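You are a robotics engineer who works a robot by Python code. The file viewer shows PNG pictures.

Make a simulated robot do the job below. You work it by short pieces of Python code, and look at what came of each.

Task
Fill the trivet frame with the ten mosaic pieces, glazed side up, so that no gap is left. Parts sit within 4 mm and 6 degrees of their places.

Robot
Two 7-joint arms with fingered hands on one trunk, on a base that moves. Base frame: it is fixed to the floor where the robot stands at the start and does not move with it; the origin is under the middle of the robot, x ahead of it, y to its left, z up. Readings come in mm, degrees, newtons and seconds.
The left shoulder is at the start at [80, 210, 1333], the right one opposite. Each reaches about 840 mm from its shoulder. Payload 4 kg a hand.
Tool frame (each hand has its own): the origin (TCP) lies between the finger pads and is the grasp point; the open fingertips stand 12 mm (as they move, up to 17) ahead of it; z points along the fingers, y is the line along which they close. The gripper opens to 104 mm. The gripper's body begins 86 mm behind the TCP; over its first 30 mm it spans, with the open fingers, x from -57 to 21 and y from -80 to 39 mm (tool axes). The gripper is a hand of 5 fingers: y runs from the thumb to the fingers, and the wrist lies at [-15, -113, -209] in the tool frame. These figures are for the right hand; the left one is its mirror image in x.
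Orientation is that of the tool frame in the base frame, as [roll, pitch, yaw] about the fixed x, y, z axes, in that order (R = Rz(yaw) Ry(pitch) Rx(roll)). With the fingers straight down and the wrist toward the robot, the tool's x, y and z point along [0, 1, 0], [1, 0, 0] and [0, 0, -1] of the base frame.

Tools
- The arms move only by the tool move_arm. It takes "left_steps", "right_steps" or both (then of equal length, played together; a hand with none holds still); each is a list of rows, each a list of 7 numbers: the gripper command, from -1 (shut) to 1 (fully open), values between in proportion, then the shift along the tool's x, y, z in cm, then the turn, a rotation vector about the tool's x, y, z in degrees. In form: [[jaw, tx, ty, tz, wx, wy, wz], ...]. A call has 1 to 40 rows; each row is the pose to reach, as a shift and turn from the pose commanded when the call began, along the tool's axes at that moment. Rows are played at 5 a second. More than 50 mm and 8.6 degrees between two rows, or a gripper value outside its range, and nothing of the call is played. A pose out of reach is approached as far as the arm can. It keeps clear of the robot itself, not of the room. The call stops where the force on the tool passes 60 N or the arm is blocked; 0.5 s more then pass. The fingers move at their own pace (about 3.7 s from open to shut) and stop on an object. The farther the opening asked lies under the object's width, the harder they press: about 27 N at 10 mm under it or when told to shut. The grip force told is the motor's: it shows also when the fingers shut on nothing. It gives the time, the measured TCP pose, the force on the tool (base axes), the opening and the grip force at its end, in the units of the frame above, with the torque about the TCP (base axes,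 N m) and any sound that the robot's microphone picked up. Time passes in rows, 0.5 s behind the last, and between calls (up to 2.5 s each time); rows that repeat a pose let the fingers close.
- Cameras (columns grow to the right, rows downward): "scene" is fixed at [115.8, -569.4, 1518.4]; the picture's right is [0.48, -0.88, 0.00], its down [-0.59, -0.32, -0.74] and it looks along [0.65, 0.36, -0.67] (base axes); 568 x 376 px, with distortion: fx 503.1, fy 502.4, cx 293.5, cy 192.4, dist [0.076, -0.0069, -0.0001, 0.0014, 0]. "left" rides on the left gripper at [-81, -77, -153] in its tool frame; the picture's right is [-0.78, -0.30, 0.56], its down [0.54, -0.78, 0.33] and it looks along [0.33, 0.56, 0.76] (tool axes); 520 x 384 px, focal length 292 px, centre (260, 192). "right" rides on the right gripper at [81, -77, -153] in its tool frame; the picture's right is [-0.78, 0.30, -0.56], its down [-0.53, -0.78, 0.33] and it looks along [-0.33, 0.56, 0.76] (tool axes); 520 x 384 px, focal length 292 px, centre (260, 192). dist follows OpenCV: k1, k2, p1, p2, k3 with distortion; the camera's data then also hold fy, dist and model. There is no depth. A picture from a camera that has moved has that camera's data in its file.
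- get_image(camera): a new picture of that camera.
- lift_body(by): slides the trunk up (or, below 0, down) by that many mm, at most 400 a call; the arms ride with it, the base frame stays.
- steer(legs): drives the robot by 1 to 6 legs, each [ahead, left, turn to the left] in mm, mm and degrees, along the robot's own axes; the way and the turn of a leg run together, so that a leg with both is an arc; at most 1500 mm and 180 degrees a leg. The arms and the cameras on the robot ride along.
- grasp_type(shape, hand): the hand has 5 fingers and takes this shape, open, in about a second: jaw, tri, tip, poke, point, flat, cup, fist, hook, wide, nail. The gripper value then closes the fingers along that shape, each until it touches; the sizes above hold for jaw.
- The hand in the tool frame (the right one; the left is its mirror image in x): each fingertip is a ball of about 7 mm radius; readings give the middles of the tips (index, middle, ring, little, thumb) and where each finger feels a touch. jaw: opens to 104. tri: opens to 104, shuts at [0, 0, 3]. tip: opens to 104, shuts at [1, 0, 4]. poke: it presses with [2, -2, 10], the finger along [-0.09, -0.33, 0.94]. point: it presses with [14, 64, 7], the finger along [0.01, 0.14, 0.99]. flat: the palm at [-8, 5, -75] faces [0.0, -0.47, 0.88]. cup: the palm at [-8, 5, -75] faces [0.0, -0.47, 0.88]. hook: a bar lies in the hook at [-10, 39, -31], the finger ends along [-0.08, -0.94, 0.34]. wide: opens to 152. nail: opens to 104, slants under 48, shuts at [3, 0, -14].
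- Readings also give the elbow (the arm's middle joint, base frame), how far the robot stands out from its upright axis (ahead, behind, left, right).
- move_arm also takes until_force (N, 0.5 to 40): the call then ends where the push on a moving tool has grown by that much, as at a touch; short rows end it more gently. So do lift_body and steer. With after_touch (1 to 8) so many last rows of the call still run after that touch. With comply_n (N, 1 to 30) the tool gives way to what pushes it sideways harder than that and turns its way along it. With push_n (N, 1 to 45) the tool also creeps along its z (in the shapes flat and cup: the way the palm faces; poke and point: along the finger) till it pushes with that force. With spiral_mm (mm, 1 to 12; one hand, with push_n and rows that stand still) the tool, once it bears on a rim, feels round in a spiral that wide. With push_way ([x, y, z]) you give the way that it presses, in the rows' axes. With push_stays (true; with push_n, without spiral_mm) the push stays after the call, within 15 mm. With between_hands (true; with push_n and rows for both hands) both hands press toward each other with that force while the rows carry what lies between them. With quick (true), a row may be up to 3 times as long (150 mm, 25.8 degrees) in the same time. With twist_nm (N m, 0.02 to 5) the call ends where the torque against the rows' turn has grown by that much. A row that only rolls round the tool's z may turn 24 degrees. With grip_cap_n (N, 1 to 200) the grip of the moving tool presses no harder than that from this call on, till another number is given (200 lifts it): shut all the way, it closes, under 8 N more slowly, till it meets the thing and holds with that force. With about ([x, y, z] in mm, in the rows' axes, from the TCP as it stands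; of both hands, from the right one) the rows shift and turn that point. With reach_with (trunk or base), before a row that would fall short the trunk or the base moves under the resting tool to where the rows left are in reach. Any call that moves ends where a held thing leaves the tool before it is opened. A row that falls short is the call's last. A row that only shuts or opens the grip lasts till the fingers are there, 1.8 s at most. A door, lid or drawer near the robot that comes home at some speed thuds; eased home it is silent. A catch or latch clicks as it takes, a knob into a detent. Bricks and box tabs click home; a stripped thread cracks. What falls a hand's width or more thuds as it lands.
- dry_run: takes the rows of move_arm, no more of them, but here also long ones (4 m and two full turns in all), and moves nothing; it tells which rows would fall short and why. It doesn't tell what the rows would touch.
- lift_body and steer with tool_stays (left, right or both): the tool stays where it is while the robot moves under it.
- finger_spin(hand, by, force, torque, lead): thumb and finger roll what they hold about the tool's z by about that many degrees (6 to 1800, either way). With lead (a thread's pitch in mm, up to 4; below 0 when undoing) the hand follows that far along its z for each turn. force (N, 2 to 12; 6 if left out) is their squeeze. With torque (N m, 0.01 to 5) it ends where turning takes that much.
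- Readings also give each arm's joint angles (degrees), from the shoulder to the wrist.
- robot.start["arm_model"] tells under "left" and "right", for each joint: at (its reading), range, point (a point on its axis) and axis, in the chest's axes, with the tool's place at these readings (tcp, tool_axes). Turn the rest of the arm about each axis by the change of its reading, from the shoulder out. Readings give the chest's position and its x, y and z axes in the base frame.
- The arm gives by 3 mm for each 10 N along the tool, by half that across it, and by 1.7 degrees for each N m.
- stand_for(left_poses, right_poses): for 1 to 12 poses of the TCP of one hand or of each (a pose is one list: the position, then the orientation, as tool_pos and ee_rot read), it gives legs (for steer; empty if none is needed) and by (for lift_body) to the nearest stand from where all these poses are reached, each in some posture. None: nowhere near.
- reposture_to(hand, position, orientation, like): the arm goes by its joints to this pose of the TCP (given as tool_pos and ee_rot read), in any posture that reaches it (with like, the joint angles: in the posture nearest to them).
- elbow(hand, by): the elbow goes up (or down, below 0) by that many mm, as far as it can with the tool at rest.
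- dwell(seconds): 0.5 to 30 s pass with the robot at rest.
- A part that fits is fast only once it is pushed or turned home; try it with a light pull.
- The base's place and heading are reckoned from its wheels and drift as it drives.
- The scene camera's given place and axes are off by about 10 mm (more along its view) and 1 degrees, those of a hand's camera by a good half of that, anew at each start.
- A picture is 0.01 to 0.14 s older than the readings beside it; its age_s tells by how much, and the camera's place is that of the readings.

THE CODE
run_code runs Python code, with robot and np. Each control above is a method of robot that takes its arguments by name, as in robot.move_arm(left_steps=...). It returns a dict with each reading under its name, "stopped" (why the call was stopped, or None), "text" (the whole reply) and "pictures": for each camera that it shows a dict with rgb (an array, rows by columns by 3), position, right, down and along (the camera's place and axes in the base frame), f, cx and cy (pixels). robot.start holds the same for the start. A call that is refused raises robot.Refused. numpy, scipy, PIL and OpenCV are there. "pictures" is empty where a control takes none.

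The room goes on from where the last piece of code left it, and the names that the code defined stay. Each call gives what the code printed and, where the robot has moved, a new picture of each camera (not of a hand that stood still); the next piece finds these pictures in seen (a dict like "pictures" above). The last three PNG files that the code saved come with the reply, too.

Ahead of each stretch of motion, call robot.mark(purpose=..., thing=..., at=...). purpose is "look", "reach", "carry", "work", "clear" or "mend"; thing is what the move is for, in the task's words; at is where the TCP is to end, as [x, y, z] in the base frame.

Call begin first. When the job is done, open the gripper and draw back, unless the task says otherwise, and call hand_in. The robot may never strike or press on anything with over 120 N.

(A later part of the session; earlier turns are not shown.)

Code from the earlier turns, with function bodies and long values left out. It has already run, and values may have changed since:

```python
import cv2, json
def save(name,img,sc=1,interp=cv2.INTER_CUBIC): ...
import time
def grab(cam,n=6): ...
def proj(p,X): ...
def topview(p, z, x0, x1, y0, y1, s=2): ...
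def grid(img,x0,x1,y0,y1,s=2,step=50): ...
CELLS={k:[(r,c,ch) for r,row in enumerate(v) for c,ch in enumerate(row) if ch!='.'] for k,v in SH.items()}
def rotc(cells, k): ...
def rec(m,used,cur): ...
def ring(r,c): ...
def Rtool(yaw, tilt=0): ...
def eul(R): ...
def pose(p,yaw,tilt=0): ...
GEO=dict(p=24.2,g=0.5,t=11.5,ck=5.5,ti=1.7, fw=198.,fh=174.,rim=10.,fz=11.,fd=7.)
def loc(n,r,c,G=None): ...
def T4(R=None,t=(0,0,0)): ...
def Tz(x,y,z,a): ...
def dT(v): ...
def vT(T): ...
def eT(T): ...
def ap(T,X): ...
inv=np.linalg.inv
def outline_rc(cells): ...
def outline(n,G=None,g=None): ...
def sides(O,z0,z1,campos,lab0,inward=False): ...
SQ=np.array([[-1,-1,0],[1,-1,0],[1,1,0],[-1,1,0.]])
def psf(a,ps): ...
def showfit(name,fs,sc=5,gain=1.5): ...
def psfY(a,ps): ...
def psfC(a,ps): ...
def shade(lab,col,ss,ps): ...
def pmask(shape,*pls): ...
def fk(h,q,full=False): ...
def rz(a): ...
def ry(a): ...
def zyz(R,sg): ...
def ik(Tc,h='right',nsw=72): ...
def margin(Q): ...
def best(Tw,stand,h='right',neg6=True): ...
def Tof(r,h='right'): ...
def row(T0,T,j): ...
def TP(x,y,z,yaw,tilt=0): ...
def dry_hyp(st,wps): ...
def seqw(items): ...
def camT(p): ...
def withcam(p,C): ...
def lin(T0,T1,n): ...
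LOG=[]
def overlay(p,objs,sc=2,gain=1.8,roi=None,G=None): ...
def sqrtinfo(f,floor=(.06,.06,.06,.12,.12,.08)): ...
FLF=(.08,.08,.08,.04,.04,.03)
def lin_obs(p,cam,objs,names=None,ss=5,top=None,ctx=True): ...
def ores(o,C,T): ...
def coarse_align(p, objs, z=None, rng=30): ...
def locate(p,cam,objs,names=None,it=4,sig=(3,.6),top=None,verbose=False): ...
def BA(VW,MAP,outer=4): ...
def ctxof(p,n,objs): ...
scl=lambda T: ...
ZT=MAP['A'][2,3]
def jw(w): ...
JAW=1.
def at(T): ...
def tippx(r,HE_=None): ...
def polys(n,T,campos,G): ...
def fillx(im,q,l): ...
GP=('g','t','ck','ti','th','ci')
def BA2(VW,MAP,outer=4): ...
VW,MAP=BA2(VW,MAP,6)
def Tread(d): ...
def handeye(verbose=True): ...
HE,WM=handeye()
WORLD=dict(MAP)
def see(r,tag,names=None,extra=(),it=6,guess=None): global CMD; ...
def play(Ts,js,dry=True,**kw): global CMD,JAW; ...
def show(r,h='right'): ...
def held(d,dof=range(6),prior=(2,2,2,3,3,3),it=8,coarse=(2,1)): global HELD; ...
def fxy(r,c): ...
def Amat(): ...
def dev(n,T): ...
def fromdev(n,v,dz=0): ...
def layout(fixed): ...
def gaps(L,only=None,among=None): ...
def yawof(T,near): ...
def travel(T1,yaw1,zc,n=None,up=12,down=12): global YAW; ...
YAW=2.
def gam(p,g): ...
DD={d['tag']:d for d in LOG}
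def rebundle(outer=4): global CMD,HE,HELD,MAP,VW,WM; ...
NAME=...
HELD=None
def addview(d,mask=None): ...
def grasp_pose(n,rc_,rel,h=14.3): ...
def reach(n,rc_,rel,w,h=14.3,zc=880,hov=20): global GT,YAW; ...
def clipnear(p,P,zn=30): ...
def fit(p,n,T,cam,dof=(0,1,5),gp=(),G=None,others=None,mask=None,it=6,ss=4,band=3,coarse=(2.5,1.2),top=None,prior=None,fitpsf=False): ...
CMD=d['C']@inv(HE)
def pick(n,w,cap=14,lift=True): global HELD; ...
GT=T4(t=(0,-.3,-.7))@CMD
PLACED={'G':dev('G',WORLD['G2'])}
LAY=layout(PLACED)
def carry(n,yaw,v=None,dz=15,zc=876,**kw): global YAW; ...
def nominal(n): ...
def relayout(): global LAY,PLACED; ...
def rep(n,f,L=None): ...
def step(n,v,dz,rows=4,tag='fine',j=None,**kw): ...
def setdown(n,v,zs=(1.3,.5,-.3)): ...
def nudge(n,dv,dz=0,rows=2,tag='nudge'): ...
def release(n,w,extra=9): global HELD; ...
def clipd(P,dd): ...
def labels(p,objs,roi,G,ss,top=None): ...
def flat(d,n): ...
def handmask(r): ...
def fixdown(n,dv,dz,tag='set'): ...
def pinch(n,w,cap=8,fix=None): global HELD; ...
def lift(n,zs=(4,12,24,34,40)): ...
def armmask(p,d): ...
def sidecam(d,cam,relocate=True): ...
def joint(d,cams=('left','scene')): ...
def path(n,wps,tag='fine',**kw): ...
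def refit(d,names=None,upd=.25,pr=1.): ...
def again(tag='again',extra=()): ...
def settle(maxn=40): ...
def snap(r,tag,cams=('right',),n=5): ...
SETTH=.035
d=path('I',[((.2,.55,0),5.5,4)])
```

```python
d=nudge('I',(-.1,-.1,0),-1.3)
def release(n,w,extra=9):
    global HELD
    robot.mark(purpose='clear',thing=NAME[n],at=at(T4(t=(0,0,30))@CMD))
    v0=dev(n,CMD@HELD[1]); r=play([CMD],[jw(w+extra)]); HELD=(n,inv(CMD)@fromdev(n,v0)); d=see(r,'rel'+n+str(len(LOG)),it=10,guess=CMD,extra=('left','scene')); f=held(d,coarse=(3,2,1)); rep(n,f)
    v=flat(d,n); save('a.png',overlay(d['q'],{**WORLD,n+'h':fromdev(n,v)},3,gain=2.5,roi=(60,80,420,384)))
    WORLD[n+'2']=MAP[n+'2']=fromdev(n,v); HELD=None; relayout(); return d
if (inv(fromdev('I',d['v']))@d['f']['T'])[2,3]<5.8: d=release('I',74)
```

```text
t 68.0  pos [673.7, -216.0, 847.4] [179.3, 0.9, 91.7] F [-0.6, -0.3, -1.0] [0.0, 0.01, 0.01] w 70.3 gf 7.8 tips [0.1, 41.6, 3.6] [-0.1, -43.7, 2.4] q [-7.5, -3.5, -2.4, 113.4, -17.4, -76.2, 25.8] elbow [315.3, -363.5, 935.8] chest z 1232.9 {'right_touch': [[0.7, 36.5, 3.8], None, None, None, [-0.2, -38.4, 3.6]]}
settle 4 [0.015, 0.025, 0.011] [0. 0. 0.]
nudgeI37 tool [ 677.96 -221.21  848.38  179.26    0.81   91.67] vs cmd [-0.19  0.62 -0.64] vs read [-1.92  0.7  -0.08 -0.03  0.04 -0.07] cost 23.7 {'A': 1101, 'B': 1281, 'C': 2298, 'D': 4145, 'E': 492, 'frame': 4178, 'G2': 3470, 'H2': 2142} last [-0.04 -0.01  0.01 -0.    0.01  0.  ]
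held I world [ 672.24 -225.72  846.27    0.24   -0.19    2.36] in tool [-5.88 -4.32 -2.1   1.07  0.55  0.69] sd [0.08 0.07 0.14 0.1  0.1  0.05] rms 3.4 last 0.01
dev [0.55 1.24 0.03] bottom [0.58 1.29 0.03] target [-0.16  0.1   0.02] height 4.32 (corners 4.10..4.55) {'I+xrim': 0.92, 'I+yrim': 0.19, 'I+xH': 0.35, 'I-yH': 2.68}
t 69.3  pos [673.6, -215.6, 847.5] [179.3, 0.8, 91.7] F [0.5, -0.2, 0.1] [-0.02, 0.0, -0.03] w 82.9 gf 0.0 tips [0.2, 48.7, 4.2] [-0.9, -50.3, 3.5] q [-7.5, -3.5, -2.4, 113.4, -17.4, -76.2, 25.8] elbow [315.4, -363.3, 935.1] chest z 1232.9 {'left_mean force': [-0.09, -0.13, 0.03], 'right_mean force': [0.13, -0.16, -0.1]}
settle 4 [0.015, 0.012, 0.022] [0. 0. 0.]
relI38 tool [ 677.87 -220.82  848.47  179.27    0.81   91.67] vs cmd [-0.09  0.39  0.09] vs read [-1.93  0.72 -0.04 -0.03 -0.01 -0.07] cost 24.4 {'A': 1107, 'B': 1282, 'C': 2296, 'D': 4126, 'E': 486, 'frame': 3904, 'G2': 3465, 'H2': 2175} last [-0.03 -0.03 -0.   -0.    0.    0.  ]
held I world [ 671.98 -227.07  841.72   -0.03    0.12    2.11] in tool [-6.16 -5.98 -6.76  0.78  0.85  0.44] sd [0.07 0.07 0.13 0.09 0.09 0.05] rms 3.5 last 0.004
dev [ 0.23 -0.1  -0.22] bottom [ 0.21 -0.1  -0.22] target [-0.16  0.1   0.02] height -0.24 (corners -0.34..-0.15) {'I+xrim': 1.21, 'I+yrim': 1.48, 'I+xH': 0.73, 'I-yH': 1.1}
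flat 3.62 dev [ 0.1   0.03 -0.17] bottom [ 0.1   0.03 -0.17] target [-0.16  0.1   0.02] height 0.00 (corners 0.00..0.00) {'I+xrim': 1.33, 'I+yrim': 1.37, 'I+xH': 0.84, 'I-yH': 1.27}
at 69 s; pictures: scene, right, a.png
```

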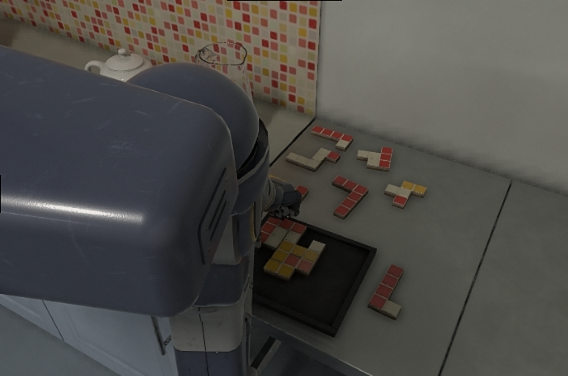

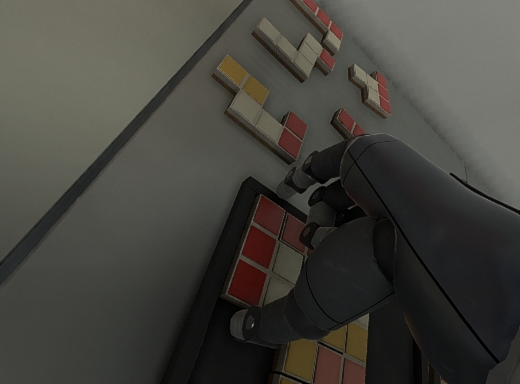

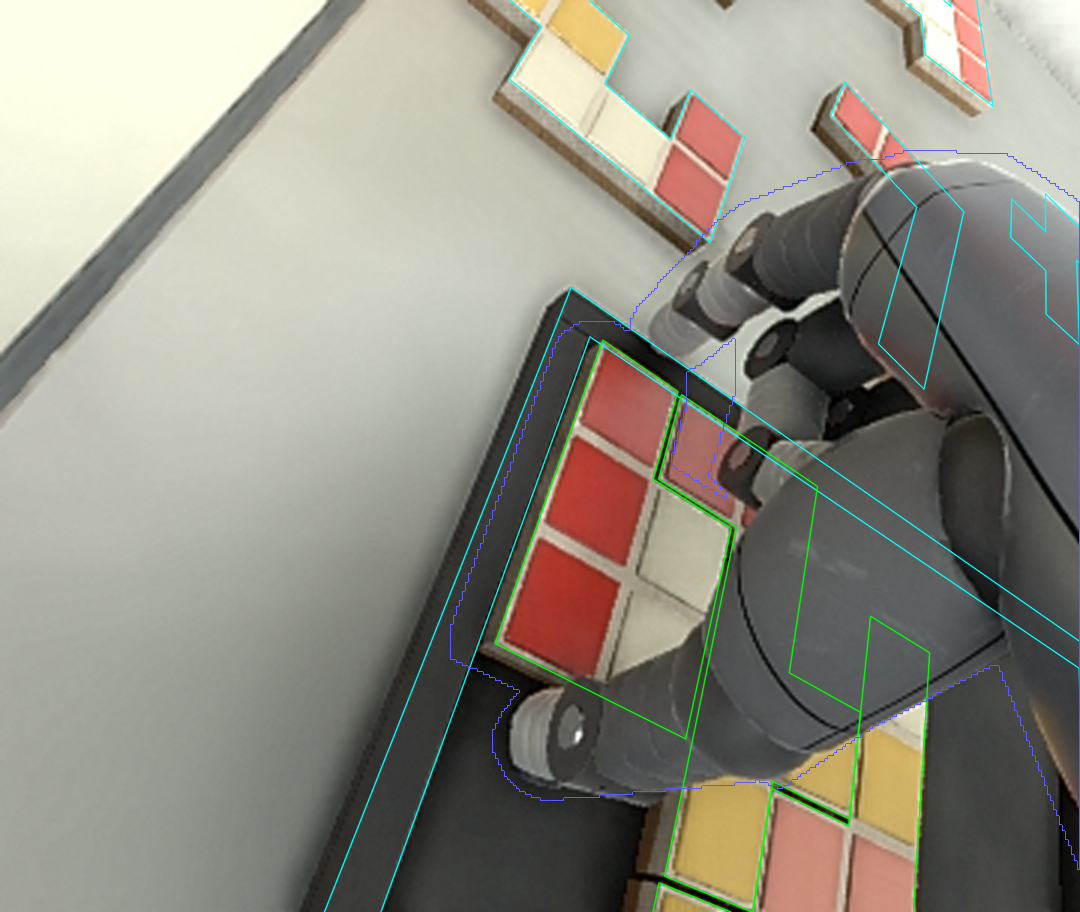

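```python
d['q']['mask']=d['right']['mask']; refit(d,upd=.1)
def ftool(r_,c_,tip,h,yawrel=90,off=(0,0)):
    P=ap(WORLD['frame'],fxy(r_,c_)+[off[0],off[1],0]); R=Rtool(eT(WORLD['frame'])[5]+yawrel); P=P-R@[tip[0],tip[1],0]; P[2]=MAP['G2'][2,3]-GEO['t']+h; return T4(R,P)
T1=ftool(1.05,3,(0,48.7),14.5,off=(0,1.5))
robot.mark(purpose='mend',thing=NAME['H'],at=at(T1))
r=play(travel(T4(t=(0,0,13))@T1,92,864),JAW); d=see(r,'mendA',guess=CMD); refit(d,upd=.15)
r=play(lin(CMD,T1,4),JAW); d=see(r,'mendB',guess=CMD); refit(d,upd=.15)
save('a.png',overlay(d['q'],WORLD,3,gain=2.5,roi=(60,80,420,384)))
```

```text
G2 [-0.18 -0.08  0.29] change [-0.   -0.33  0.03] sd [0.02 0.02 0.03] 3454
   updated
  H2 [ 0.06 -0.77  0.32] change [-0.04 -0.19  0.06] sd [0.03 0.02 0.03] 2857
   updated
  I2 [ 0.11  0.03 -0.16] change [0.   0.   0.01] sd [0.02 0.01 0.03] 5469
t 71.3  pos [623.8, -288.7, 859.1] [-180.0, 0.5, 92.3] F [-0.3, 1.1, -0.2] [0.0, 0.02, 0.0] w 82.9 gf 0.0 tips [0.2, 48.7, 4.2] [-0.9, -50.3, 3.5] q [-1.6, -18.1, 5.4, 126.4, -7.4, -72.3, 13.5] elbow [242.9, -386.1, 952.9] chest z 1232.9 {}
settle 4 [0.018, 0.042, 0.02] [0. 0. 0.]
mendA tool [ 629.38 -293.14  858.75  179.96    0.55   92.23] vs cmd [-0.04 -0.88  0.01] vs read [-1.05  1.87  0.46 -0.04  0.02 -0.  ] cost 27.9 {'B': 1253, 'C': 810, 'D': 3481, 'E': 2095, 'F': 1014, 'J': 1964, 'frame': 11674, 'G2': 6646, 'H2': 6267, 'I2': 5657} last [-0.03 -0.03 -0.02 -0.01  0.01 -0.  ]
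  G2 [-0.24 -0.11  0.22] change [-0.06 -0.03 -0.07] sd [0.02 0.02 0.03] 6646
  H2 [-0.01 -0.73  0.38] change [-0.08  0.04  0.06] sd [0.01 0.02 0.02] 6274
  I2 [ 0.13  0.03 -0.15] change [0.03 0.   0.03] sd [0.01 0.01 0.02] 5659
t 72.4  pos [623.9, -287.7, 845.6] [-179.8, 0.2, 92.3] F [-0.3, -0.3, 0.4] [-0.03, -0.03, 0.02] w 82.9 gf 0.0 tips [0.2, 48.7, 4.2] [-0.9, -50.3, 3.5] q [-1.6, -18.9, 5.3, 124.5, -7.1, -69.9, 14.0] elbow [237.8, -385.9, 957.2] chest z 1232.9 {}
settle 4 [0.021, 0.038, 0.015] [0. 0. 0.]
mendB tool [ 629.53 -291.72  847.   -179.72    0.17   92.21] vs cmd [0.11 0.54 1.26] vs read [-1.05  2.03 -0.39  0.04  0.03 -0.02] cost 32.6 {'B': 1289, 'C': 407, 'D': 3296, 'E': 2186, 'F': 1149, 'J': 1243, 'frame': 12424, 'G2': 5967, 'H2': 6688, 'I2': 6054} last [ 0.   -0.02 -0.03 -0.   -0.    0.  ]
  G2 [-0.25 -0.16  0.16] change [-0.07 -0.07 -0.13] sd [0.02 0.02 0.03] 5958
  H2 [-0.04 -0.7   0.37] change [-0.11  0.07  0.05] sd [0.01 0.02 0.02] 6697
  I2 [ 0.12  0.05 -0.18] change [ 0.02  0.02 -0.01] sd [0.01 0.01 0.02] 6053
at 72 s; pictures: scene, right, a.png
```

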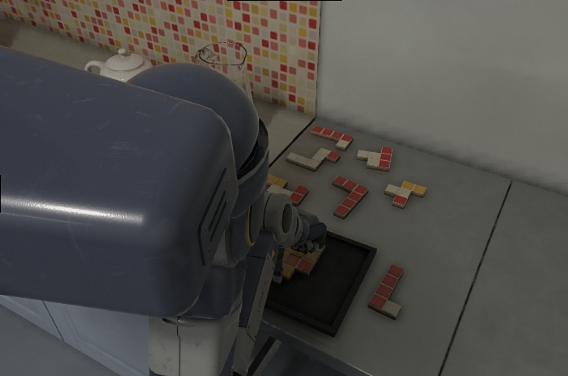

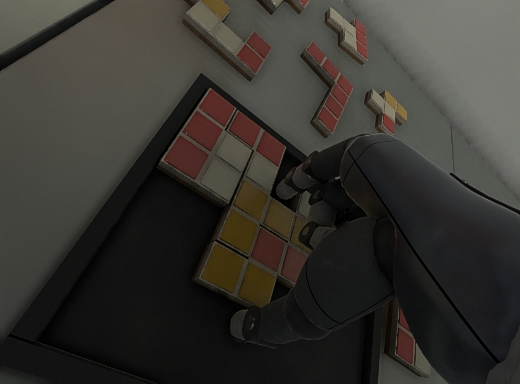

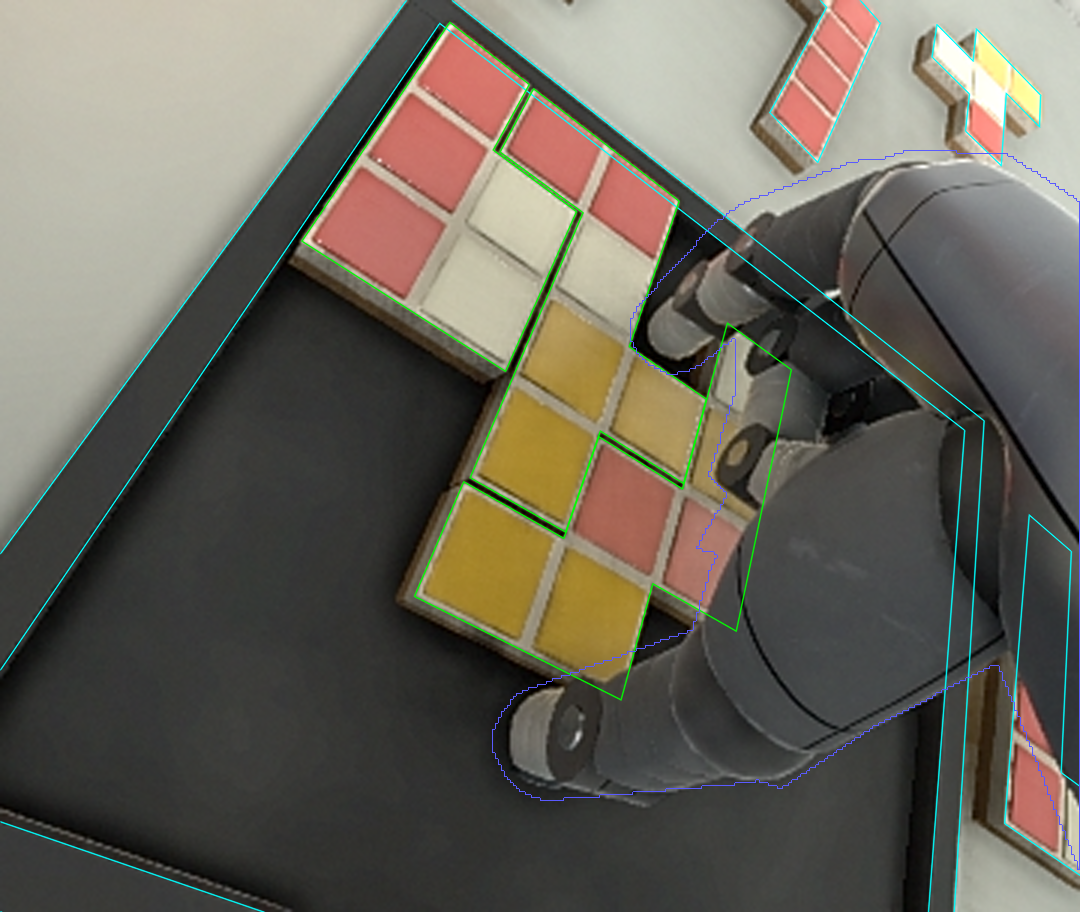

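```python
addview(LOG[-2])
def strip(p,side,z=0,T=None):
    T=WORLD['frame'] if T is None else T
    o=np.arange(-8,14,.1); 
    if side in('+x','-x'): s=np.arange(-95,95,.5); sg=1 if side[0]=='+' else -1; X=np.stack(np.broadcast_arrays(sg*(87.5+o)[None,:],s[:,None],z),-1)
    else: s=np.arange(-82,82,.5); sg=1 if side[0]=='+' else -1; X=np.stack(np.broadcast_arrays(s[:,None],sg*(100+o)[None,:],z),-1)
    X=ap(T,X); uv=proj(p,X).astype(np.float32); H_,W_=p['rgb'].shape[:2]
    ok=(((X-p['position'])@p['along'])>30)&(uv[...,0]>1)&(uv[...,0]<W_-1)&(uv[...,1]>1)&(uv[...,1]<H_-1)
    lab=labels(p,{k:MAP[k] for k in p['names'] if k!='frame'},(0,0,W_,H_),GEO,1)
    ok&=cv2.remap((p['mask']|(lab>0)).astype(np.float32),uv[...,0]-.5,uv[...,1]-.5,cv2.INTER_LINEAR)<.01; rows=ok.all(1)
    if rows.sum()<30: return None
    I=cv2.remap(p['rgb'].mean(2).astype(np.float32),uv[...,0]-.5,uv[...,1]-.5,cv2.INTER_LINEAR)
    c=ap(inv(T),p['position']); ax=0 if side[1]=='x' else 1
    return o,np.median(I[rows],0),(sg*c[ax]-(87.5,100)[ax])/c[2],rows.sum()/2
W_=440;H_=420; img=np.full((2*H_,2*W_*1+0,3),255,np.uint8); img=np.full((2*H_,2*660,3),255,np.uint8)
cols=[(200,0,0),(0,140,0),(0,0,220),(200,120,0),(150,0,170),(0,150,170),(90,90,90),(0,0,0)]
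for i,side in enumerate(('+x','-x','+y','-y')):
    ox,oy=(i%2)*660,(i//2)*H_; k=0
    for m in range(-8,14):
        cv2.line(img,(ox+(m+8)*30,oy+20),(ox+(m+8)*30,oy+H_-5),(225,225,225) if m else (150,150,150),1); cv2.putText(img,str(m),(ox+(m+8)*30-5,oy+14),0,.35,(0,0,0))
    for c,p in VW:
        if p.get('tag') not in('lift','overG','overH','lowH','overI','mendA'): continue
        s=strip(p,side)
        if s is None: continue
        pts=np.c_[ox+(s[0]+8)*30,oy+H_-10-np.sqrt(s[1])*45]; cv2.polylines(img,[pts.astype(np.int32)],False,cols[k%8],1,cv2.LINE_AA); cv2.putText(img,'%s %s slope %.2f len %d'%(side,p['tag'],s[2],s[3]),(ox+5,oy+35+15*k),0,.42,cols[k%8]); k+=1
save('a.png',img)
save('b.png',np.clip(LOG[-2]['right']['rgb'][70:320,150:330]*2.5/255,0,1)**.8*255,5)
```

```text
at 72 s; pictures: a.png, b.png
```

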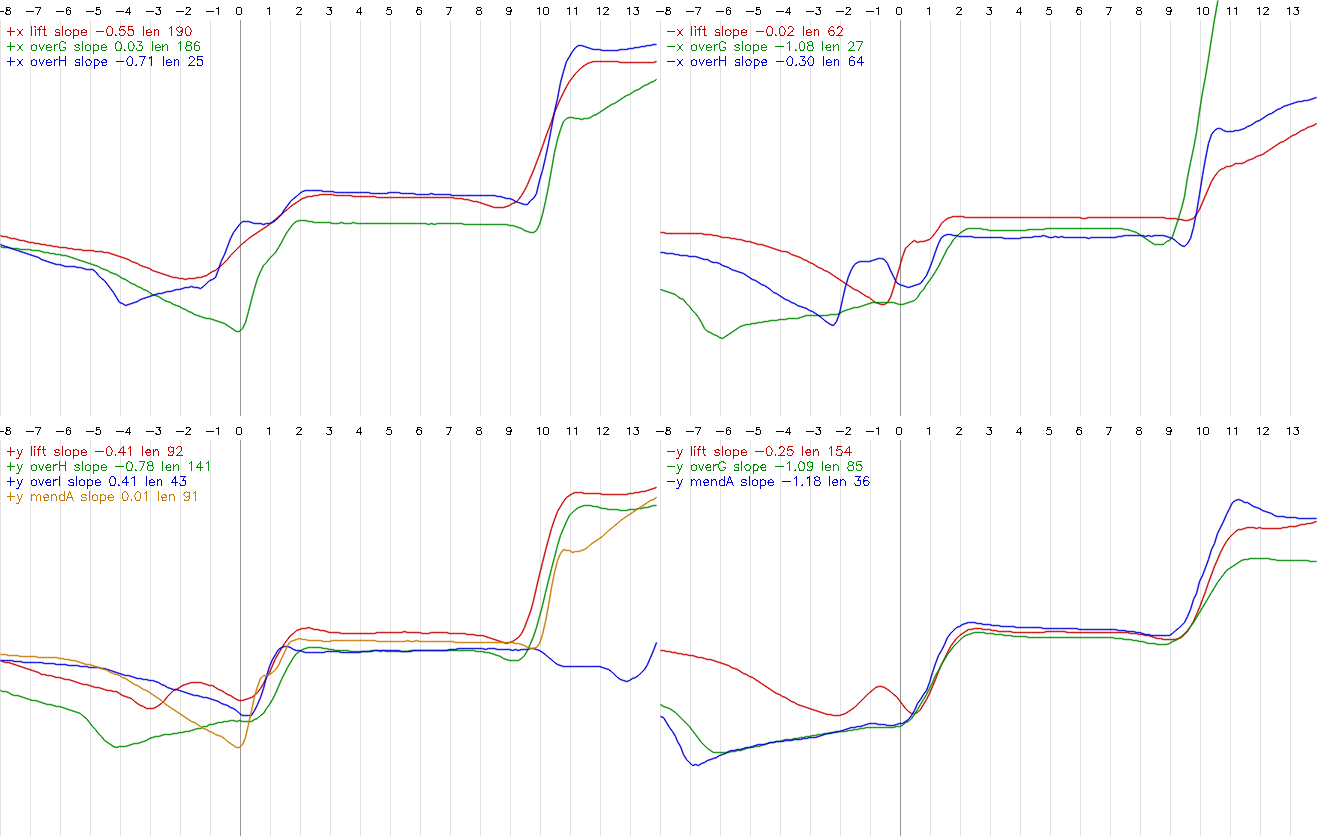

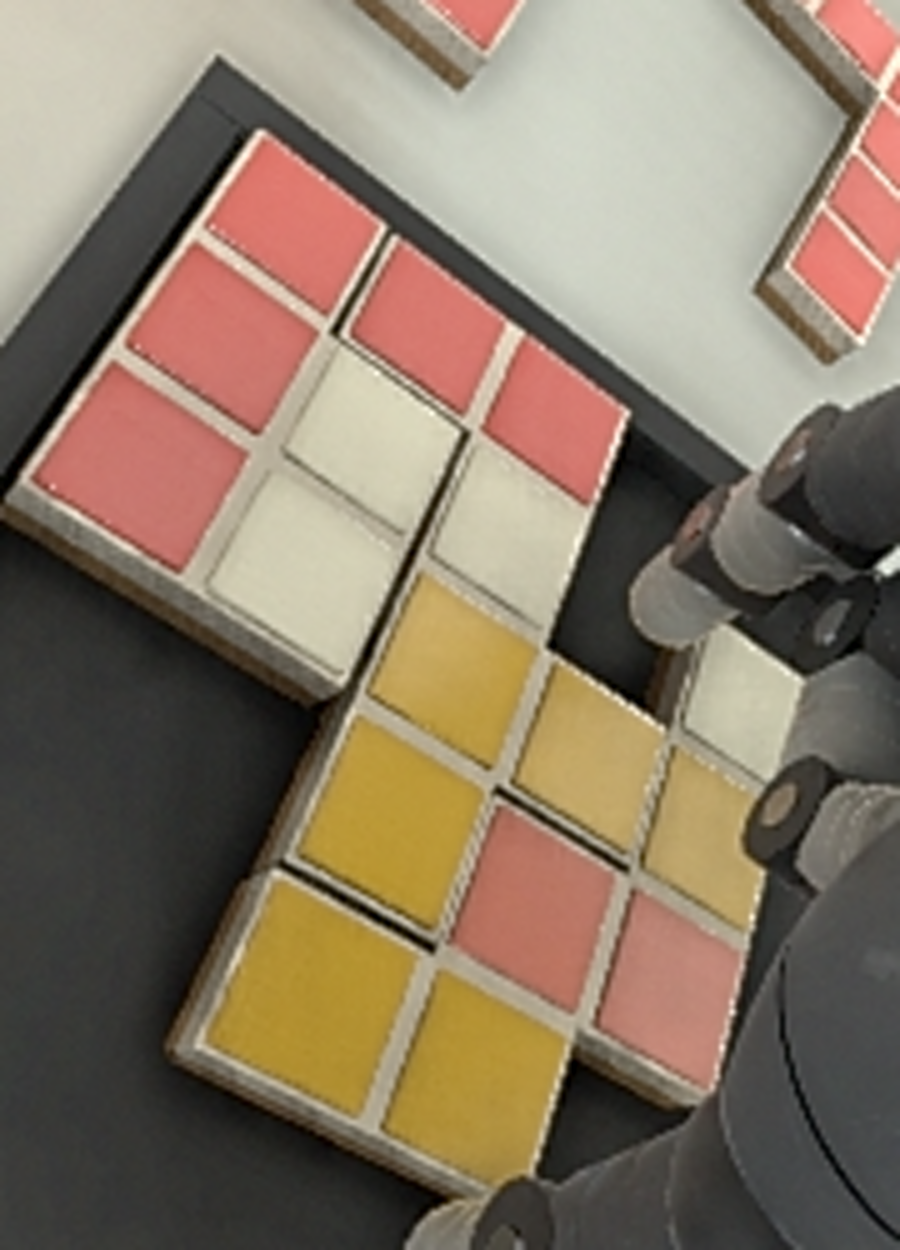

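```python
def sides2(O0,z0,O1,z1,campos,lab0,inward=False):
    out=[]; N=len(O0)
    for i in range(N):
        j=(i+1)%N; Q=np.array([[*O0[i,:2],z0],[*O0[j,:2],z0],[*O1[j,:2],z1],[*O1[i,:2],z1]]); d=Q[1]-Q[0]; e=Q[3]-Q[0]
        nrm=np.array([d[1]*e[2],-d[0]*e[2],d[0]*e[1]-d[1]*e[0]])*(-1 if inward else 1)
        if nrm@(campos-Q[0])>0: out.append((-np.linalg.norm(Q.mean(0)-campos),Q,lab0+int(round(np.arctan2(nrm[1],nrm[0])/(np.pi/2)))%4))
    out.sort(key=lambda q:q[0]); return [(q[1],q[2]) for q in out]
def polys(n,T,campos,G):
    cp=ap(inv(T),campos); L=[]
    if n=='frame':
        I=SQ*[G['fh']/2,G['fw']/2,0]; O=I+SQ*G['rim']; I0=I-SQ*G['bw']
        L+=[(0,I,14)]+[(1,)+q for q in sides2(I0,-G['fd'],I0,-G['bh'],cp,15,True)]+[(1.5,)+q for q in sides2(I0,-G['bh'],I,0,cp,40,True)]+[(3.5,)+q for q in sides2(O,-G['fz'],O,0,cp,19)]
        for i in range(4): L.append((3.6,np.array([I[i],O[i],O[(i+1)%4],I[(i+1)%4]]),23))
    else:
        n=n[0]; O=outline(n,G); zk=-G['t']+G['ck']
        L+=[(2,)+q for q in sides2(outline(n,G,G['g']+G['ci']),-G['t'],O,zk,cp,1)]+[(3,)+q for q in sides2(O,zk,O,0,cp,5)]+[(4,O,9)]
        for r,c,ch in CELLS[n]: L.append((5,loc(n,r,c,G)+SQ*(G['p']/2-G['ti'])+[0,0,G['th']],10+'RWYP'.index(ch)))
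    return [(o,ap(T,P),l) for o,P,l in L]
GEO.update(bw=1.,bh=2.5,ci=1.,t=11.7,ck=5.9,g=.4); GF=('fw','fh','rim','fz','fd','bw','bh')
# earlier states of pieces that have been shifted since get their own names
MAP['G1']=MAP['G2']; MAP['H1']=MAP['H2']
for c,p in VW:
    if p.get('tag')!='mendA': p['names']=[{'G2':'G1','H2':'H1'}.get(k,k) for k in p['names']]
for k in ('G2','H2','I2'): MAP[k]=WORLD[k]
VW=[(c,p) for c,p in VW if p.get('tag') not in ('preI','preH','preG')]
CMD0=CMD@HE; t0=time.time(); rebundle(4); print(time.time()-t0)
```

```text
Traceback (most recent call last):
  File "code62", line 27, in <module>
    CMD0=CMD@HE; t0=time.time(); rebundle(4); print(time.time()-t0)
                                 ~~~~~~~~^^^
  File "code31", line 7, in rebundle
    VW,MAP=BA2(VW,MAP,outer); DD={d['tag']:d for d in LOG}
           ~~~^^^^^^^^^^^^^^
  File "code25", line 15, in BA2
    OB.append((i,n,inv(inv(camT(p))@f['Tl']),np.linalg.cholesky(inv(inv(H)+np.diag(np.square(fl)))).T,v0))
                                                                    ~~~~~~^~~~~~~~~~~~~~~~~~~~~~~
ValueError: operands could not be broadcast together with shapes (13,13) (11,11)
at 72 s; pictures: none, as the robot has not moved
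```

```python
rebundle(5); relayout(); print(PLACED, MAP['G2'][2,3]-MAP['frame'][2,3])
d=again(); refit(d,upd=None)
print('touch z over piece top',(DD['touchG']['C']@inv(HE))[2,3]-ZT)
```

```text
Traceback (most recent call last):
  File "code63", line 2, in <module>
    rebundle(5); relayout(); print(PLACED, MAP['G2'][2,3]-MAP['frame'][2,3])
    ~~~~~~~~^^^
  File "code31", line 7, in rebundle
    VW,MAP=BA2(VW,MAP,outer); DD={d['tag']:d for d in LOG}
           ~~~^^^^^^^^^^^^^^
  File "code25", line 15, in BA2
    OB.append((i,n,inv(inv(camT(p))@f['Tl']),np.linalg.cholesky(inv(inv(H)+np.diag(np.square(fl)))).T,v0))
                                                                    ~~~~~~^~~~~~~~~~~~~~~~~~~~~~~
ValueError: operands could not be broadcast together with shapes (13,13) (11,11)
at 72 s; pictures: none, as the robot has not moved
```

```python
def BA2(VW,MAP,outer=4):
    names=list(MAP); nv=len(VW); no=3*len(names); ng=len(GP)
    for k in range(outer):
        OB=[]
        for i,(cam,p) in enumerate(VW):
            nm=p.get('names') or names
            for n in nm:
                gp=GF if n=='frame' else GP
                f=fit(p,n,MAP[n],cam,dof=range(6),gp=gp,it=1,coarse=(),ss=(3 if n=='frame' else 4),others=ctxof(p,n,{a:MAP[a] for a in nm}))
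                if f is None or f['vis']<150: continue
                H=f['H']+1e-5*np.eye(len(f['H'])); v0=np.linalg.solve(H,f['g']); fl=list(FLF)+[.15]*len(GF) if n=='frame' else [.06,.06,.06,.12,.12,.08]+[.05,.2,.2,.05,.1,.1][:ng]
                OB.append((i,n,inv(inv(camT(p))@f['Tl']),np.linalg.cholesky(inv(inv(H)+np.diag(np.square(fl)))).T,v0))
        Cs=[camT(p) for _,p in VW]
        def unpack(x):
            C=[Cs[i]@dT(x[6*i:6*i+6]) for i in range(nv)]; y=x[6*nv:]
            return C,{n:MAP[n]@Tz(y[3*i],y[3*i+1],y[no] if n=='frame' else (y[no+1] if len(n)==2 else 0),y[3*i+2]) for i,n in enumerate(names)},y[no+2:no+2+ng],y[no+2+ng:]
        def res(x):
            C,Mp,a,b=unpack(x); Ci=[inv(c) for c in C]
            return np.concatenate([L@(np.r_[vT(Ti@Ci[i]@Mp[n]),b if n=='frame' else a]-v0) for i,n,Ti,L,v0 in OB]+[x/30,a/2,b/2])
        x=np.zeros(6*nv+no+2+len(GF)+ng); r0=res(x); J=np.stack([(res(x+e*1e-3)-r0)/1e-3 for e in np.eye(len(x))],1)
        for _ in range(5): w=1/np.sqrt(1+((r0+J@x)/2)**2)**.5; x=-np.linalg.lstsq(J*w[:,None],r0*w,rcond=None)[0]
        C,MAP,a,b=unpack(x*(1.4 if k<outer-1 else 1)); VW=[(cam,withcam(p,C[i])) for i,(cam,p) in enumerate(VW)]
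        for q,v in zip(GP+GF,np.r_[a,b]): GEO[q]=float(GEO[q]+v)
        print(k,round((res(x)**2).mean(),2),np.abs(x).max().round(2),end=' | ')
    print({k:round(v,2) for k,v in GEO.items()})
    return VW,MAP
t0=time.time(); rebundle(6); print(time.time()-t0); relayout(); print(PLACED, MAP['G2'][2,3]-MAP['frame'][2,3])
d=again(); refit(d,upd=None)
print('touch z over piece top',(DD['touchG']['C']@inv(HE))[2,3]-ZT)
```

```text
0 0.76 0.36 | 1 0.65 0.64 | 2 0.59 0.11 | 3 0.6 0.13 | 4 0.6 0.11 | 5 0.6 0.06 | {'p': 25.0, 'g': 0.49, 't': 10.76, 'ck': 4.99, 'ti': 1.42, 'fw': 202.88, 'fh': 177.88, 'rim': 8.99, 'fz': 11.12, 'fd': 6.98, 'th': 0.36, 'ci': 0.2, 'bw': 0.94, 'bh': 1.72}
HE [-6.03  1.01 -2.18  0.34 -0.03  0.24] W [-3.92  3.38 -2.18 -0.07 -0.08  0.12] sd [0.32 0.28 0.53 0.04 0.03 0.05 0.18 0.2  0.63 0.02 0.02 0.06]
fineI33 [-1.    0.43  0.16  0.01  0.03 -0.03]
again34 [-1.02  0.43  0.14  0.01  0.03 -0.03]
fineI35 [-1.05 -0.21  0.09 -0.03  0.04  0.07]
fineI36 [-1.54  0.51  0.77  0.02 -0.09 -0.01]
nudgeI37 [-1.12  0.07  0.26 -0.02  0.01 -0.04]
relI38 [-1.13  0.09  0.29 -0.02 -0.05 -0.04]
mendA [-0.25  1.1   0.57 -0.01 -0.01  0.01]
mendB [-0.26  1.43 -0.05  0.05 -0.    0.01]
frame [ 630.   -306.27  838.01    0.      0.      2.33]
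108.42028903961182
{'G': array([-0.31, -0.28,  0.27]), 'H': array([ 0.03, -0.84,  0.44]), 'I': array([ 0.08, -0.02, -0.16])} 3.8924710338512796
settle 4 [0.029, 0.027, 0.037] [0. 0. 0.]
again41 tool [ 629.8  -291.02  847.62 -179.64    0.13   92.18] vs cmd [-0.1  -0.04  0.11] vs read [-0.29  1.33 -0.15  0.06  0.01 -0.01] cost 25.0 {'B': 1287, 'C': 406, 'D': 3295, 'E': 2182, 'F': 1150, 'J': 1241, 'frame': 12997, 'G2': 5927, 'H2': 6660, 'I2': 6041} last [ 0.03 -0.01 -0.04 -0.   -0.   -0.  ]
  G2 [-0.35 -0.25  0.17] change [-0.04  0.02 -0.1 ] sd [0.02 0.02 0.03] 5933
  H2 [-0.08 -0.77  0.4 ] change [-0.11  0.07 -0.03] sd [0.01 0.02 0.02] 6675
  I2 [ 0.07  0.03 -0.17] change [-0.01  0.05 -0.  ] sd [0.01 0.01 0.02] 6040
touch z over piece top 0.9196836274333009
at 72 s; pictures: none, as the robot has not moved
```

```python
GG=.37; RG=.5; AG,bG=Amat(); relayout()
def shift(dx,dy,dz,T=None): return T4(t=WORLD['frame'][:3,:3]@[dx,dy,dz])@(CMD if T is None else T)
r=play([shift(0,a,b) for a,b in ((.4,-1),(1.2,-2),(2,-2),(2.7,-2),(3.3,-2),(3.7,-2))],JAW)
d=see(r,'mendC',guess=CMD,names=[k for k in WORLD if k not in('H2','I2')]); refit(d,upd=.2,pr=2)
```

```text
t 73.7  pos [625.4, -284.5, 842.4] [-179.8, 0.2, 92.3] F [0.3, -0.4, -0.3] [0.03, -0.02, 0.0] w 82.9 gf 0.0 tips [0.2, 48.7, 4.2] [-0.9, -50.3, 3.5] q [-1.8, -18.8, 4.7, 124.0, -7.7, -69.6, 14.8] elbow [237.8, -385.9, 957.2] chest z 1232.9 {}
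settle 5 [0.049, 0.029, 0.049, 0.015] [0. 0. 0.]
mendC tool [ 630.01 -287.91  845.41 -179.64    0.09   92.18] vs cmd [ 0.36 -0.59 -0.21] vs read [-0.41  0.29 -1.05  0.09 -0.02  0.04] cost 18.2 {'B': 1304, 'C': 431, 'D': 3328, 'E': 2198, 'F': 1141, 'J': 964, 'frame': 12712, 'G2': 5359} last [ 0.    0.02  0.02  0.    0.   -0.  ]
  G2 [-0.4  -0.23  0.2 ] change [-0.1   0.04 -0.07] sd [0.02 0.02 0.03] 5361
  H2 [-0.12 -0.74  0.42] change [-0.14  0.1  -0.02] sd [0.02 0.02 0.02] 6577
  I2 [ 0.07  0.03 -0.16] change [-0.01  0.05  0.  ] sd [0.01 0.01 0.02] 6055
at 74 s; pictures: scene, right
```

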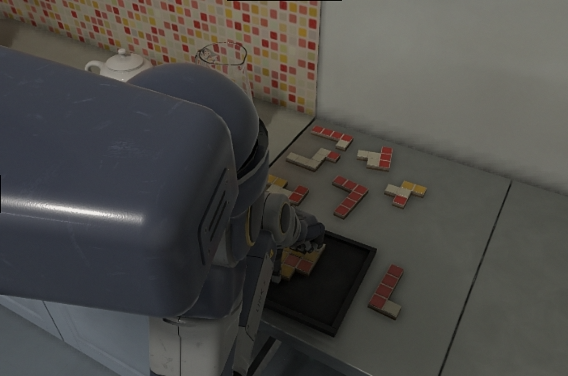

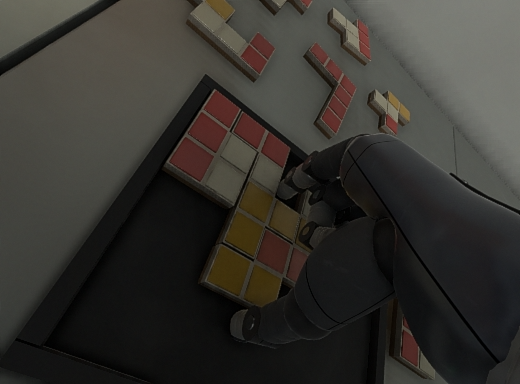

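```python
r=play([shift(0,a,0) for a in (.7,1.4,1.9)],JAW)
d=see(r,'mendD',guess=CMD,names=[k for k in WORLD if k not in('H2','I2')]); refit(d,upd=.2,pr=2)
```

```text
t 74.5  pos [624.9, -283.0, 842.3] [-179.8, 0.2, 92.3] F [0.2, -0.5, 1.0] [-0.02, -0.01, 0.0] w 82.9 gf 0.2 tips [0.2, 48.7, 4.2] [-0.9, -50.3, 3.5] q [-2.0, -18.5, 4.1, 123.8, -8.4, -69.7, 15.5] elbow [242.3, -386.8, 956.5] chest z 1232.9 {'right_touch': [[6.1, 49.0, 3.3], None, None, None, None]}
settle 4 [0.013, 0.015, 0.014] [0. 0. 0.]
mendD tool [ 630.71 -284.98  845.24 -179.69    0.13   92.2 ] vs cmd [ 0.78  1.03 -0.17] vs read [ 0.21  0.7  -0.67  0.04  0.09 -0.04] cost 22.0 {'B': 1286, 'C': 550, 'D': 3402, 'E': 2167, 'F': 1105, 'J': 876, 'frame': 12152, 'G2': 4876} last [-0.04 -0.05 -0.03 -0.01  0.01  0.  ]
  G2 [-0.36 -0.22  0.31] change [-0.06  0.06  0.03] sd [0.03 0.02 0.04] 4876
  H2 [0.28 1.55 0.53] change [0.26 2.38 0.1 ] sd [0.02 0.02 0.03] 6567
   updated
  I2 [0.09 0.68 0.6 ] change [0.01 0.7  0.76] sd [0.01 0.01 0.02] 6047
   updated
at 75 s; pictures: scene, right
```

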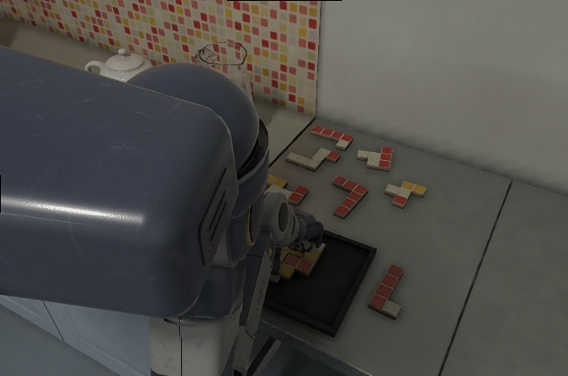

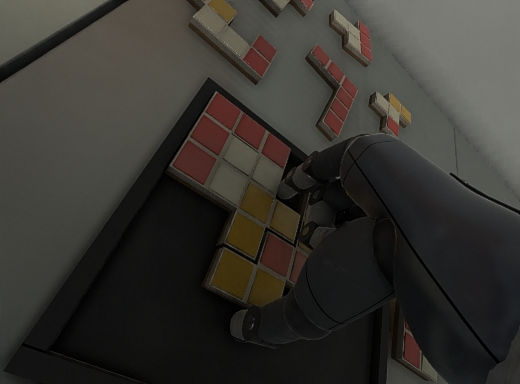

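```python
GG=.41; RG=.55; AG,bG=Amat(); relayout()
def reach(n,rc_,rel,w,h=14.3,zc=880,hov=20,pre=(),dry=False):
    global YAW,GT,CMD
    GT,y=grasp_pose(n,rc_,rel,h); GT=GT@T4(t=(0,.8,0))
    C0=CMD
    if pre: CMD=pre[-1]
    Ts=list(pre)+travel(T4(t=(0,0,hov))@GT,y,zc); CMD=C0
    js=[JAW]*(3+len(pre))+list(np.linspace(JAW,jw(w),max(3,int(abs(JAW-jw(w))*52/6)+1))[1:]); js=js[:len(Ts)-1]; js+=[jw(w)]*(len(Ts)-len(js))
    if dry: return robot.dry_run(right_steps=[row(CMD,T,0) for T in Ts+[GT]])['text'].split('\n')[0]
    robot.mark(purpose='reach',thing=NAME[n],at=at(GT))
    r=play(Ts,js); YAW=y; d=see(r,'pre'+n,it=12,extra=('scene','left')); print('target',eT(GT)); return d
pre=[shift(0,-2,.5),shift(0,-3.5,3)]
print(reach('J',(1.8,0),180,35,h=14.9,zc=872,pre=pre,dry=True))
def drychain(wps):
    cur=np.r_[CMD[:3,3],yawof(CMD,YAW)]; rows=[]; lab=[]
    for w in wps:
        w=np.array(w,float); k=max(1,int(np.ceil(abs(w[3]-cur[3])/15)),int(np.linalg.norm(w[:3]-cur[:3])/100))
        for i in range(1,k+1): q=cur+(w-cur)*i/k; rows.append(row(CMD,TP(*q),JAW)); lab.append(q)
        cur=w
    t=robot.dry_run(right_steps=rows)['text'].split('\n')[0]
    if 'every' not in t: t+=str(lab[int(t.split('(row')[1].split(':')[0])-1])
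    return t
pl=fromdev('J',LAY['J'])[:2,3]; print(LAY['J'])
print(drychain([(*CMD[:2,3],872,92),(*GT[:2,3],872,178),(*GT[:3,3],178),(*GT[:2,3],876,178),(*pl,876,92),(*pl,853,92)]))
```

```text
every row is in reach
[ 0.36  0.84 -0.12]
every row is in reach
at 75 s; pictures: scene
```

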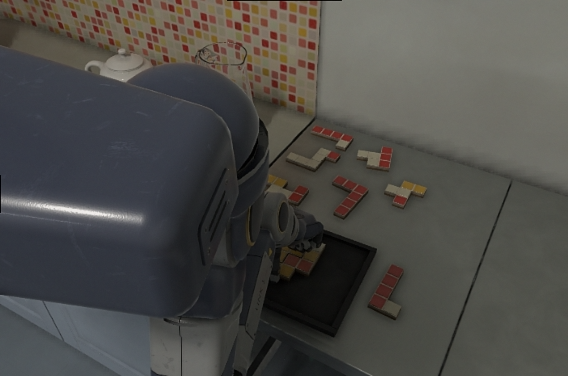

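```python
d=reach('J',(1.8,0),180,35,h=14.9,zc=872,pre=pre,hov=23); refit(d,upd=.3)
d=pick('J',24)
save('a.png',overlay(d['q'],WORLD,2,gain=2.2))
```

```text
t 79.8  pos [655.4, -454.3, 856.4] [179.9, 0.1, 178.3] F [0.0, -0.4, -0.1] [0.0, -0.02, -0.02] w 38.0 gf 0.0 tips [1.2, 24.9, 4.0] [-0.2, -25.8, 3.0] q [83.3, 30.2, -42.5, 83.8, 59.4, -113.6, -94.7] elbow [400.0, -475.4, 965.8] chest z 1232.3 {}
settle 4 [0.014, 0.015, 0.022] [0. 0. 0.]
preJ tool [ 658.61 -455.13  858.58 -179.95   -0.13  178.12] vs cmd [-0.81  0.65 -1.22] vs read [ 0.37  1.09 -1.02  0.24  0.06  0.07] cost 18.6 {'C': 229, 'D': 945, 'J': 4759, 'frame': 7601, 'G2': 3499, 'H2': 2714, 'I2': 1816} last [-0.03  0.02  0.01  0.01  0.01 -0.  ]
target [ 659.41 -455.78  836.8   180.      0.    178.05]
  G2 [-0.27 -0.1   0.34] change [0.03 0.17 0.06] sd [0.03 0.02 0.03] 3491
  H2 [0.36 1.37 0.32] change [ 0.08 -0.18 -0.22] sd [0.04 0.03 0.05] 2714
  I2 [0.06 0.41 1.06] change [-0.03 -0.28  0.46] sd [0.04 0.09 0.12] 1821
   updated
t 81.0  pos [655.2, -452.2, 835.7] [179.7, 0.3, 178.2] F [-0.6, 0.1, -0.1] [0.0, 0.02, -0.02] w 38.0 gf 0.1 tips [1.2, 24.9, 4.0] [-0.2, -25.8, 3.0] q [86.9, 30.0, -48.4, 81.5, 60.5, -109.2, -96.7] elbow [385.9, -482.5, 966.3] chest z 1233.2 {}
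settle 4 [0.019, 0.015, 0.018] [0. 0. 0.]
lowJ tool [ 659.24 -454.31  837.74  179.79    0.19  178.04] vs cmd [-0.17  1.47  0.94] vs read [-0.74  0.5  -0.47  0.23  0.04  0.09] cost 24.7 {'A': 139, 'C': 497, 'D': 1227, 'J': 5521, 'frame': 7869, 'G2': 3814, 'H2': 2914, 'I2': 1929} last [ 0.11 -0.35  0.08 -0.04 -0.01 -0.  ]
err [-0.22 -1.46  0.94  0.21  0.19 -0.01]
at 81 s; pictures: scene, right, a.png
```

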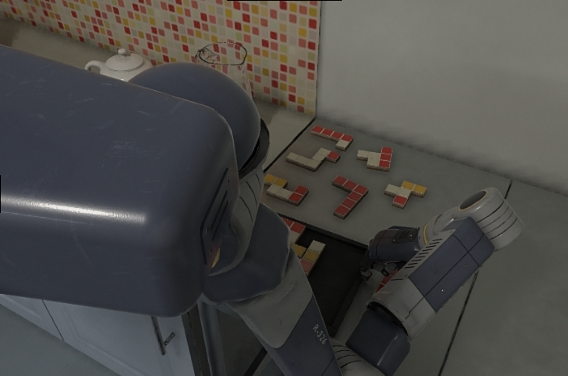

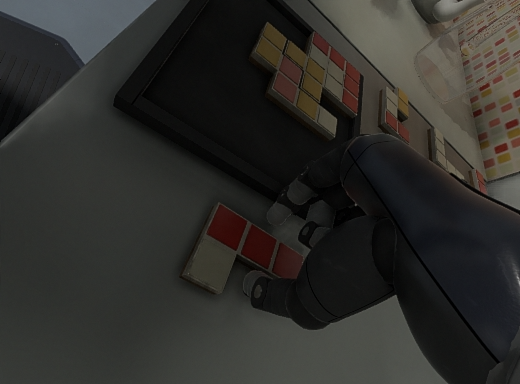

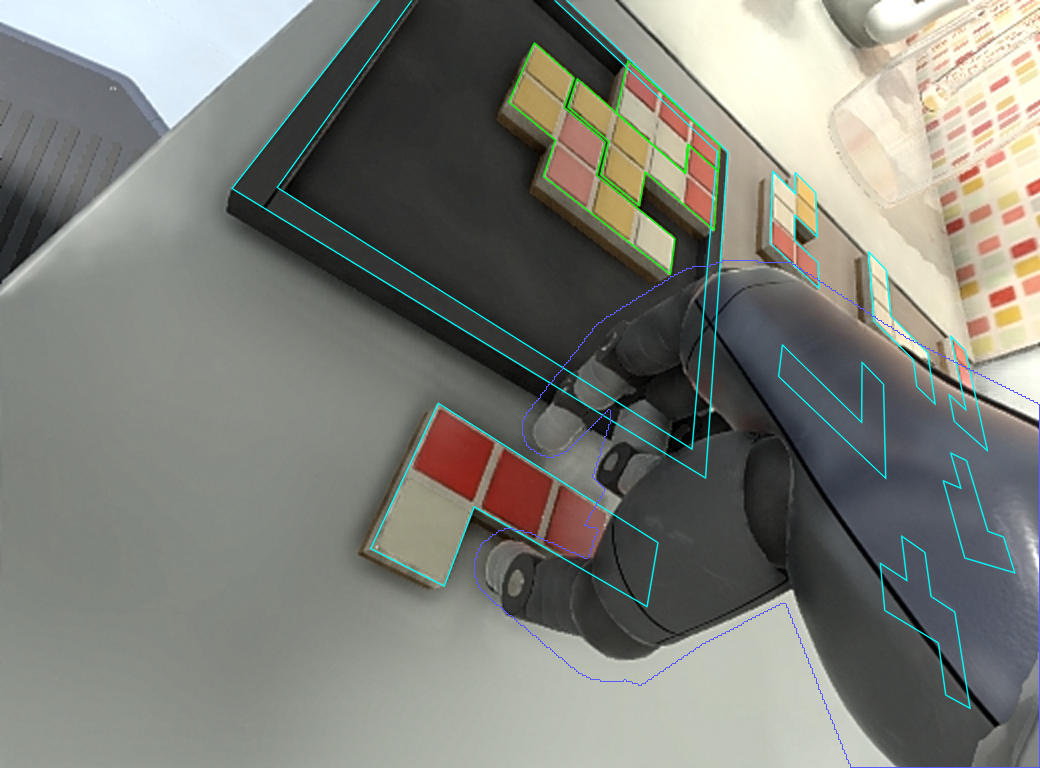

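```python
WORLD['I2']=fromdev('I',[.09,.66,.6]); relayout()
d=again()
def part(T0,T1,a): return T0@dT(a*vT(inv(T0)@T1))
d=pinch('J',24,cap=8,fix=part(CMD,GT,.65)); f0=d['f']
if d['r']['right_grip_force']>4 and d['r']['right_width']>19:
    d=lift('J'); showfit('a.png',[f0,d['f']],3,2)
```

```text
settle 4 [0.033, 0.025, 0.025] [0. 0. 0.]
again46 tool [ 659.23 -453.94  837.73  179.81    0.2   178.03] vs cmd [-0.01  0.37 -0.01] vs read [-0.72  0.87 -0.46  0.25  0.03  0.1 ] cost 23.4 {'A': 139, 'C': 495, 'D': 1227, 'J': 5514, 'frame': 7901, 'G2': 3827, 'H2': 2925, 'I2': 1933} last [-0.    0.01  0.02  0.   -0.    0.01]
t 82.7  pos [657.0, -454.2, 834.9] [179.7, 0.3, 178.2] F [-0.3, 0.4, 0.6] [-0.01, -0.02, 0.0] w 21.9 gf 7.6 tips [0.7, 15.2, 4.2] [0.1, -19.0, 3.4] q [86.8, 30.2, -48.4, 81.1, 60.5, -109.1, -97.0] elbow [385.8, -485.1, 965.8] chest z 1233.2 {'right_touch': [[1.4, 9.3, 4.7], None, None, None, [-0.2, -14.4, 4.2]]}
settle 5 [0.058, 0.024, 0.023, 0.017] [0. 0. 0.]
gripJ tool [ 659.76 -455.32  837.15  179.87    0.23  178.01] vs cmd [ 0.41 -0.19  0.02] vs read [-0.04  1.03 -1.05  0.28 -0.02  0.16] cost 25.3 {'A': 154, 'C': 529, 'D': 1259, 'frame': 7916, 'G2': 3832, 'H2': 2921, 'I2': 1932} last [ 0.01 -0.01 -0.03 -0.   -0.   -0.  ]
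held J world [ 658.57 -462.53  832.74   -0.29    0.17   -2.05] in tool [ -7.25   0.96  -4.38  -0.42   0.39 -90.06] sd [0.04 0.05 0.1  0.11 0.09 0.05] rms 3.5 last 0.004
moved [-0.65 -0.95 -0.02 -0.29  0.17 -0.1 ]
t 84.1  pos [655.4, -454.7, 875.4] [179.7, 0.4, 178.2] F [0.4, 0.5, 0.2] [0.0, 0.01, 0.0] w 21.9 gf 8.2 tips [0.7, 15.2, 4.2] [0.1, -19.0, 3.4] q [87.1, 33.9, -48.5, 85.6, 65.5, -112.6, -90.9] elbow [391.7, -496.8, 975.7] chest z 1233.1 {'right_touch': [[0.5, 9.9, 4.5], None, None, None, [-0.4, -12.9, 5.0]]}
settle 4 [0.022, 0.028, 0.029] [0. 0. 0.]
liftJ tool [ 659.32 -455.88  877.35  179.81    0.31  178.12] vs cmd [-0.44 -0.55  0.2 ] vs read [-0.28  1.69  0.01  0.22 -0.    0.03] cost 18.6 {'D': 738, 'frame': 7268, 'G2': 3221, 'H2': 2521, 'I2': 1709} last [ 0.04 -0.03 -0.04 -0.01 -0.   -0.01]
held J world [ 658.24 -463.09  872.63   -0.59   -0.99   -1.52] in tool [ -7.26   0.87  -4.69  -0.77  -0.68 -89.64] sd [0.05 0.06 0.12 0.17 0.13 0.07] rms 4.0 last 0.042
at 84 s; pictures: scene, right, a.png
```

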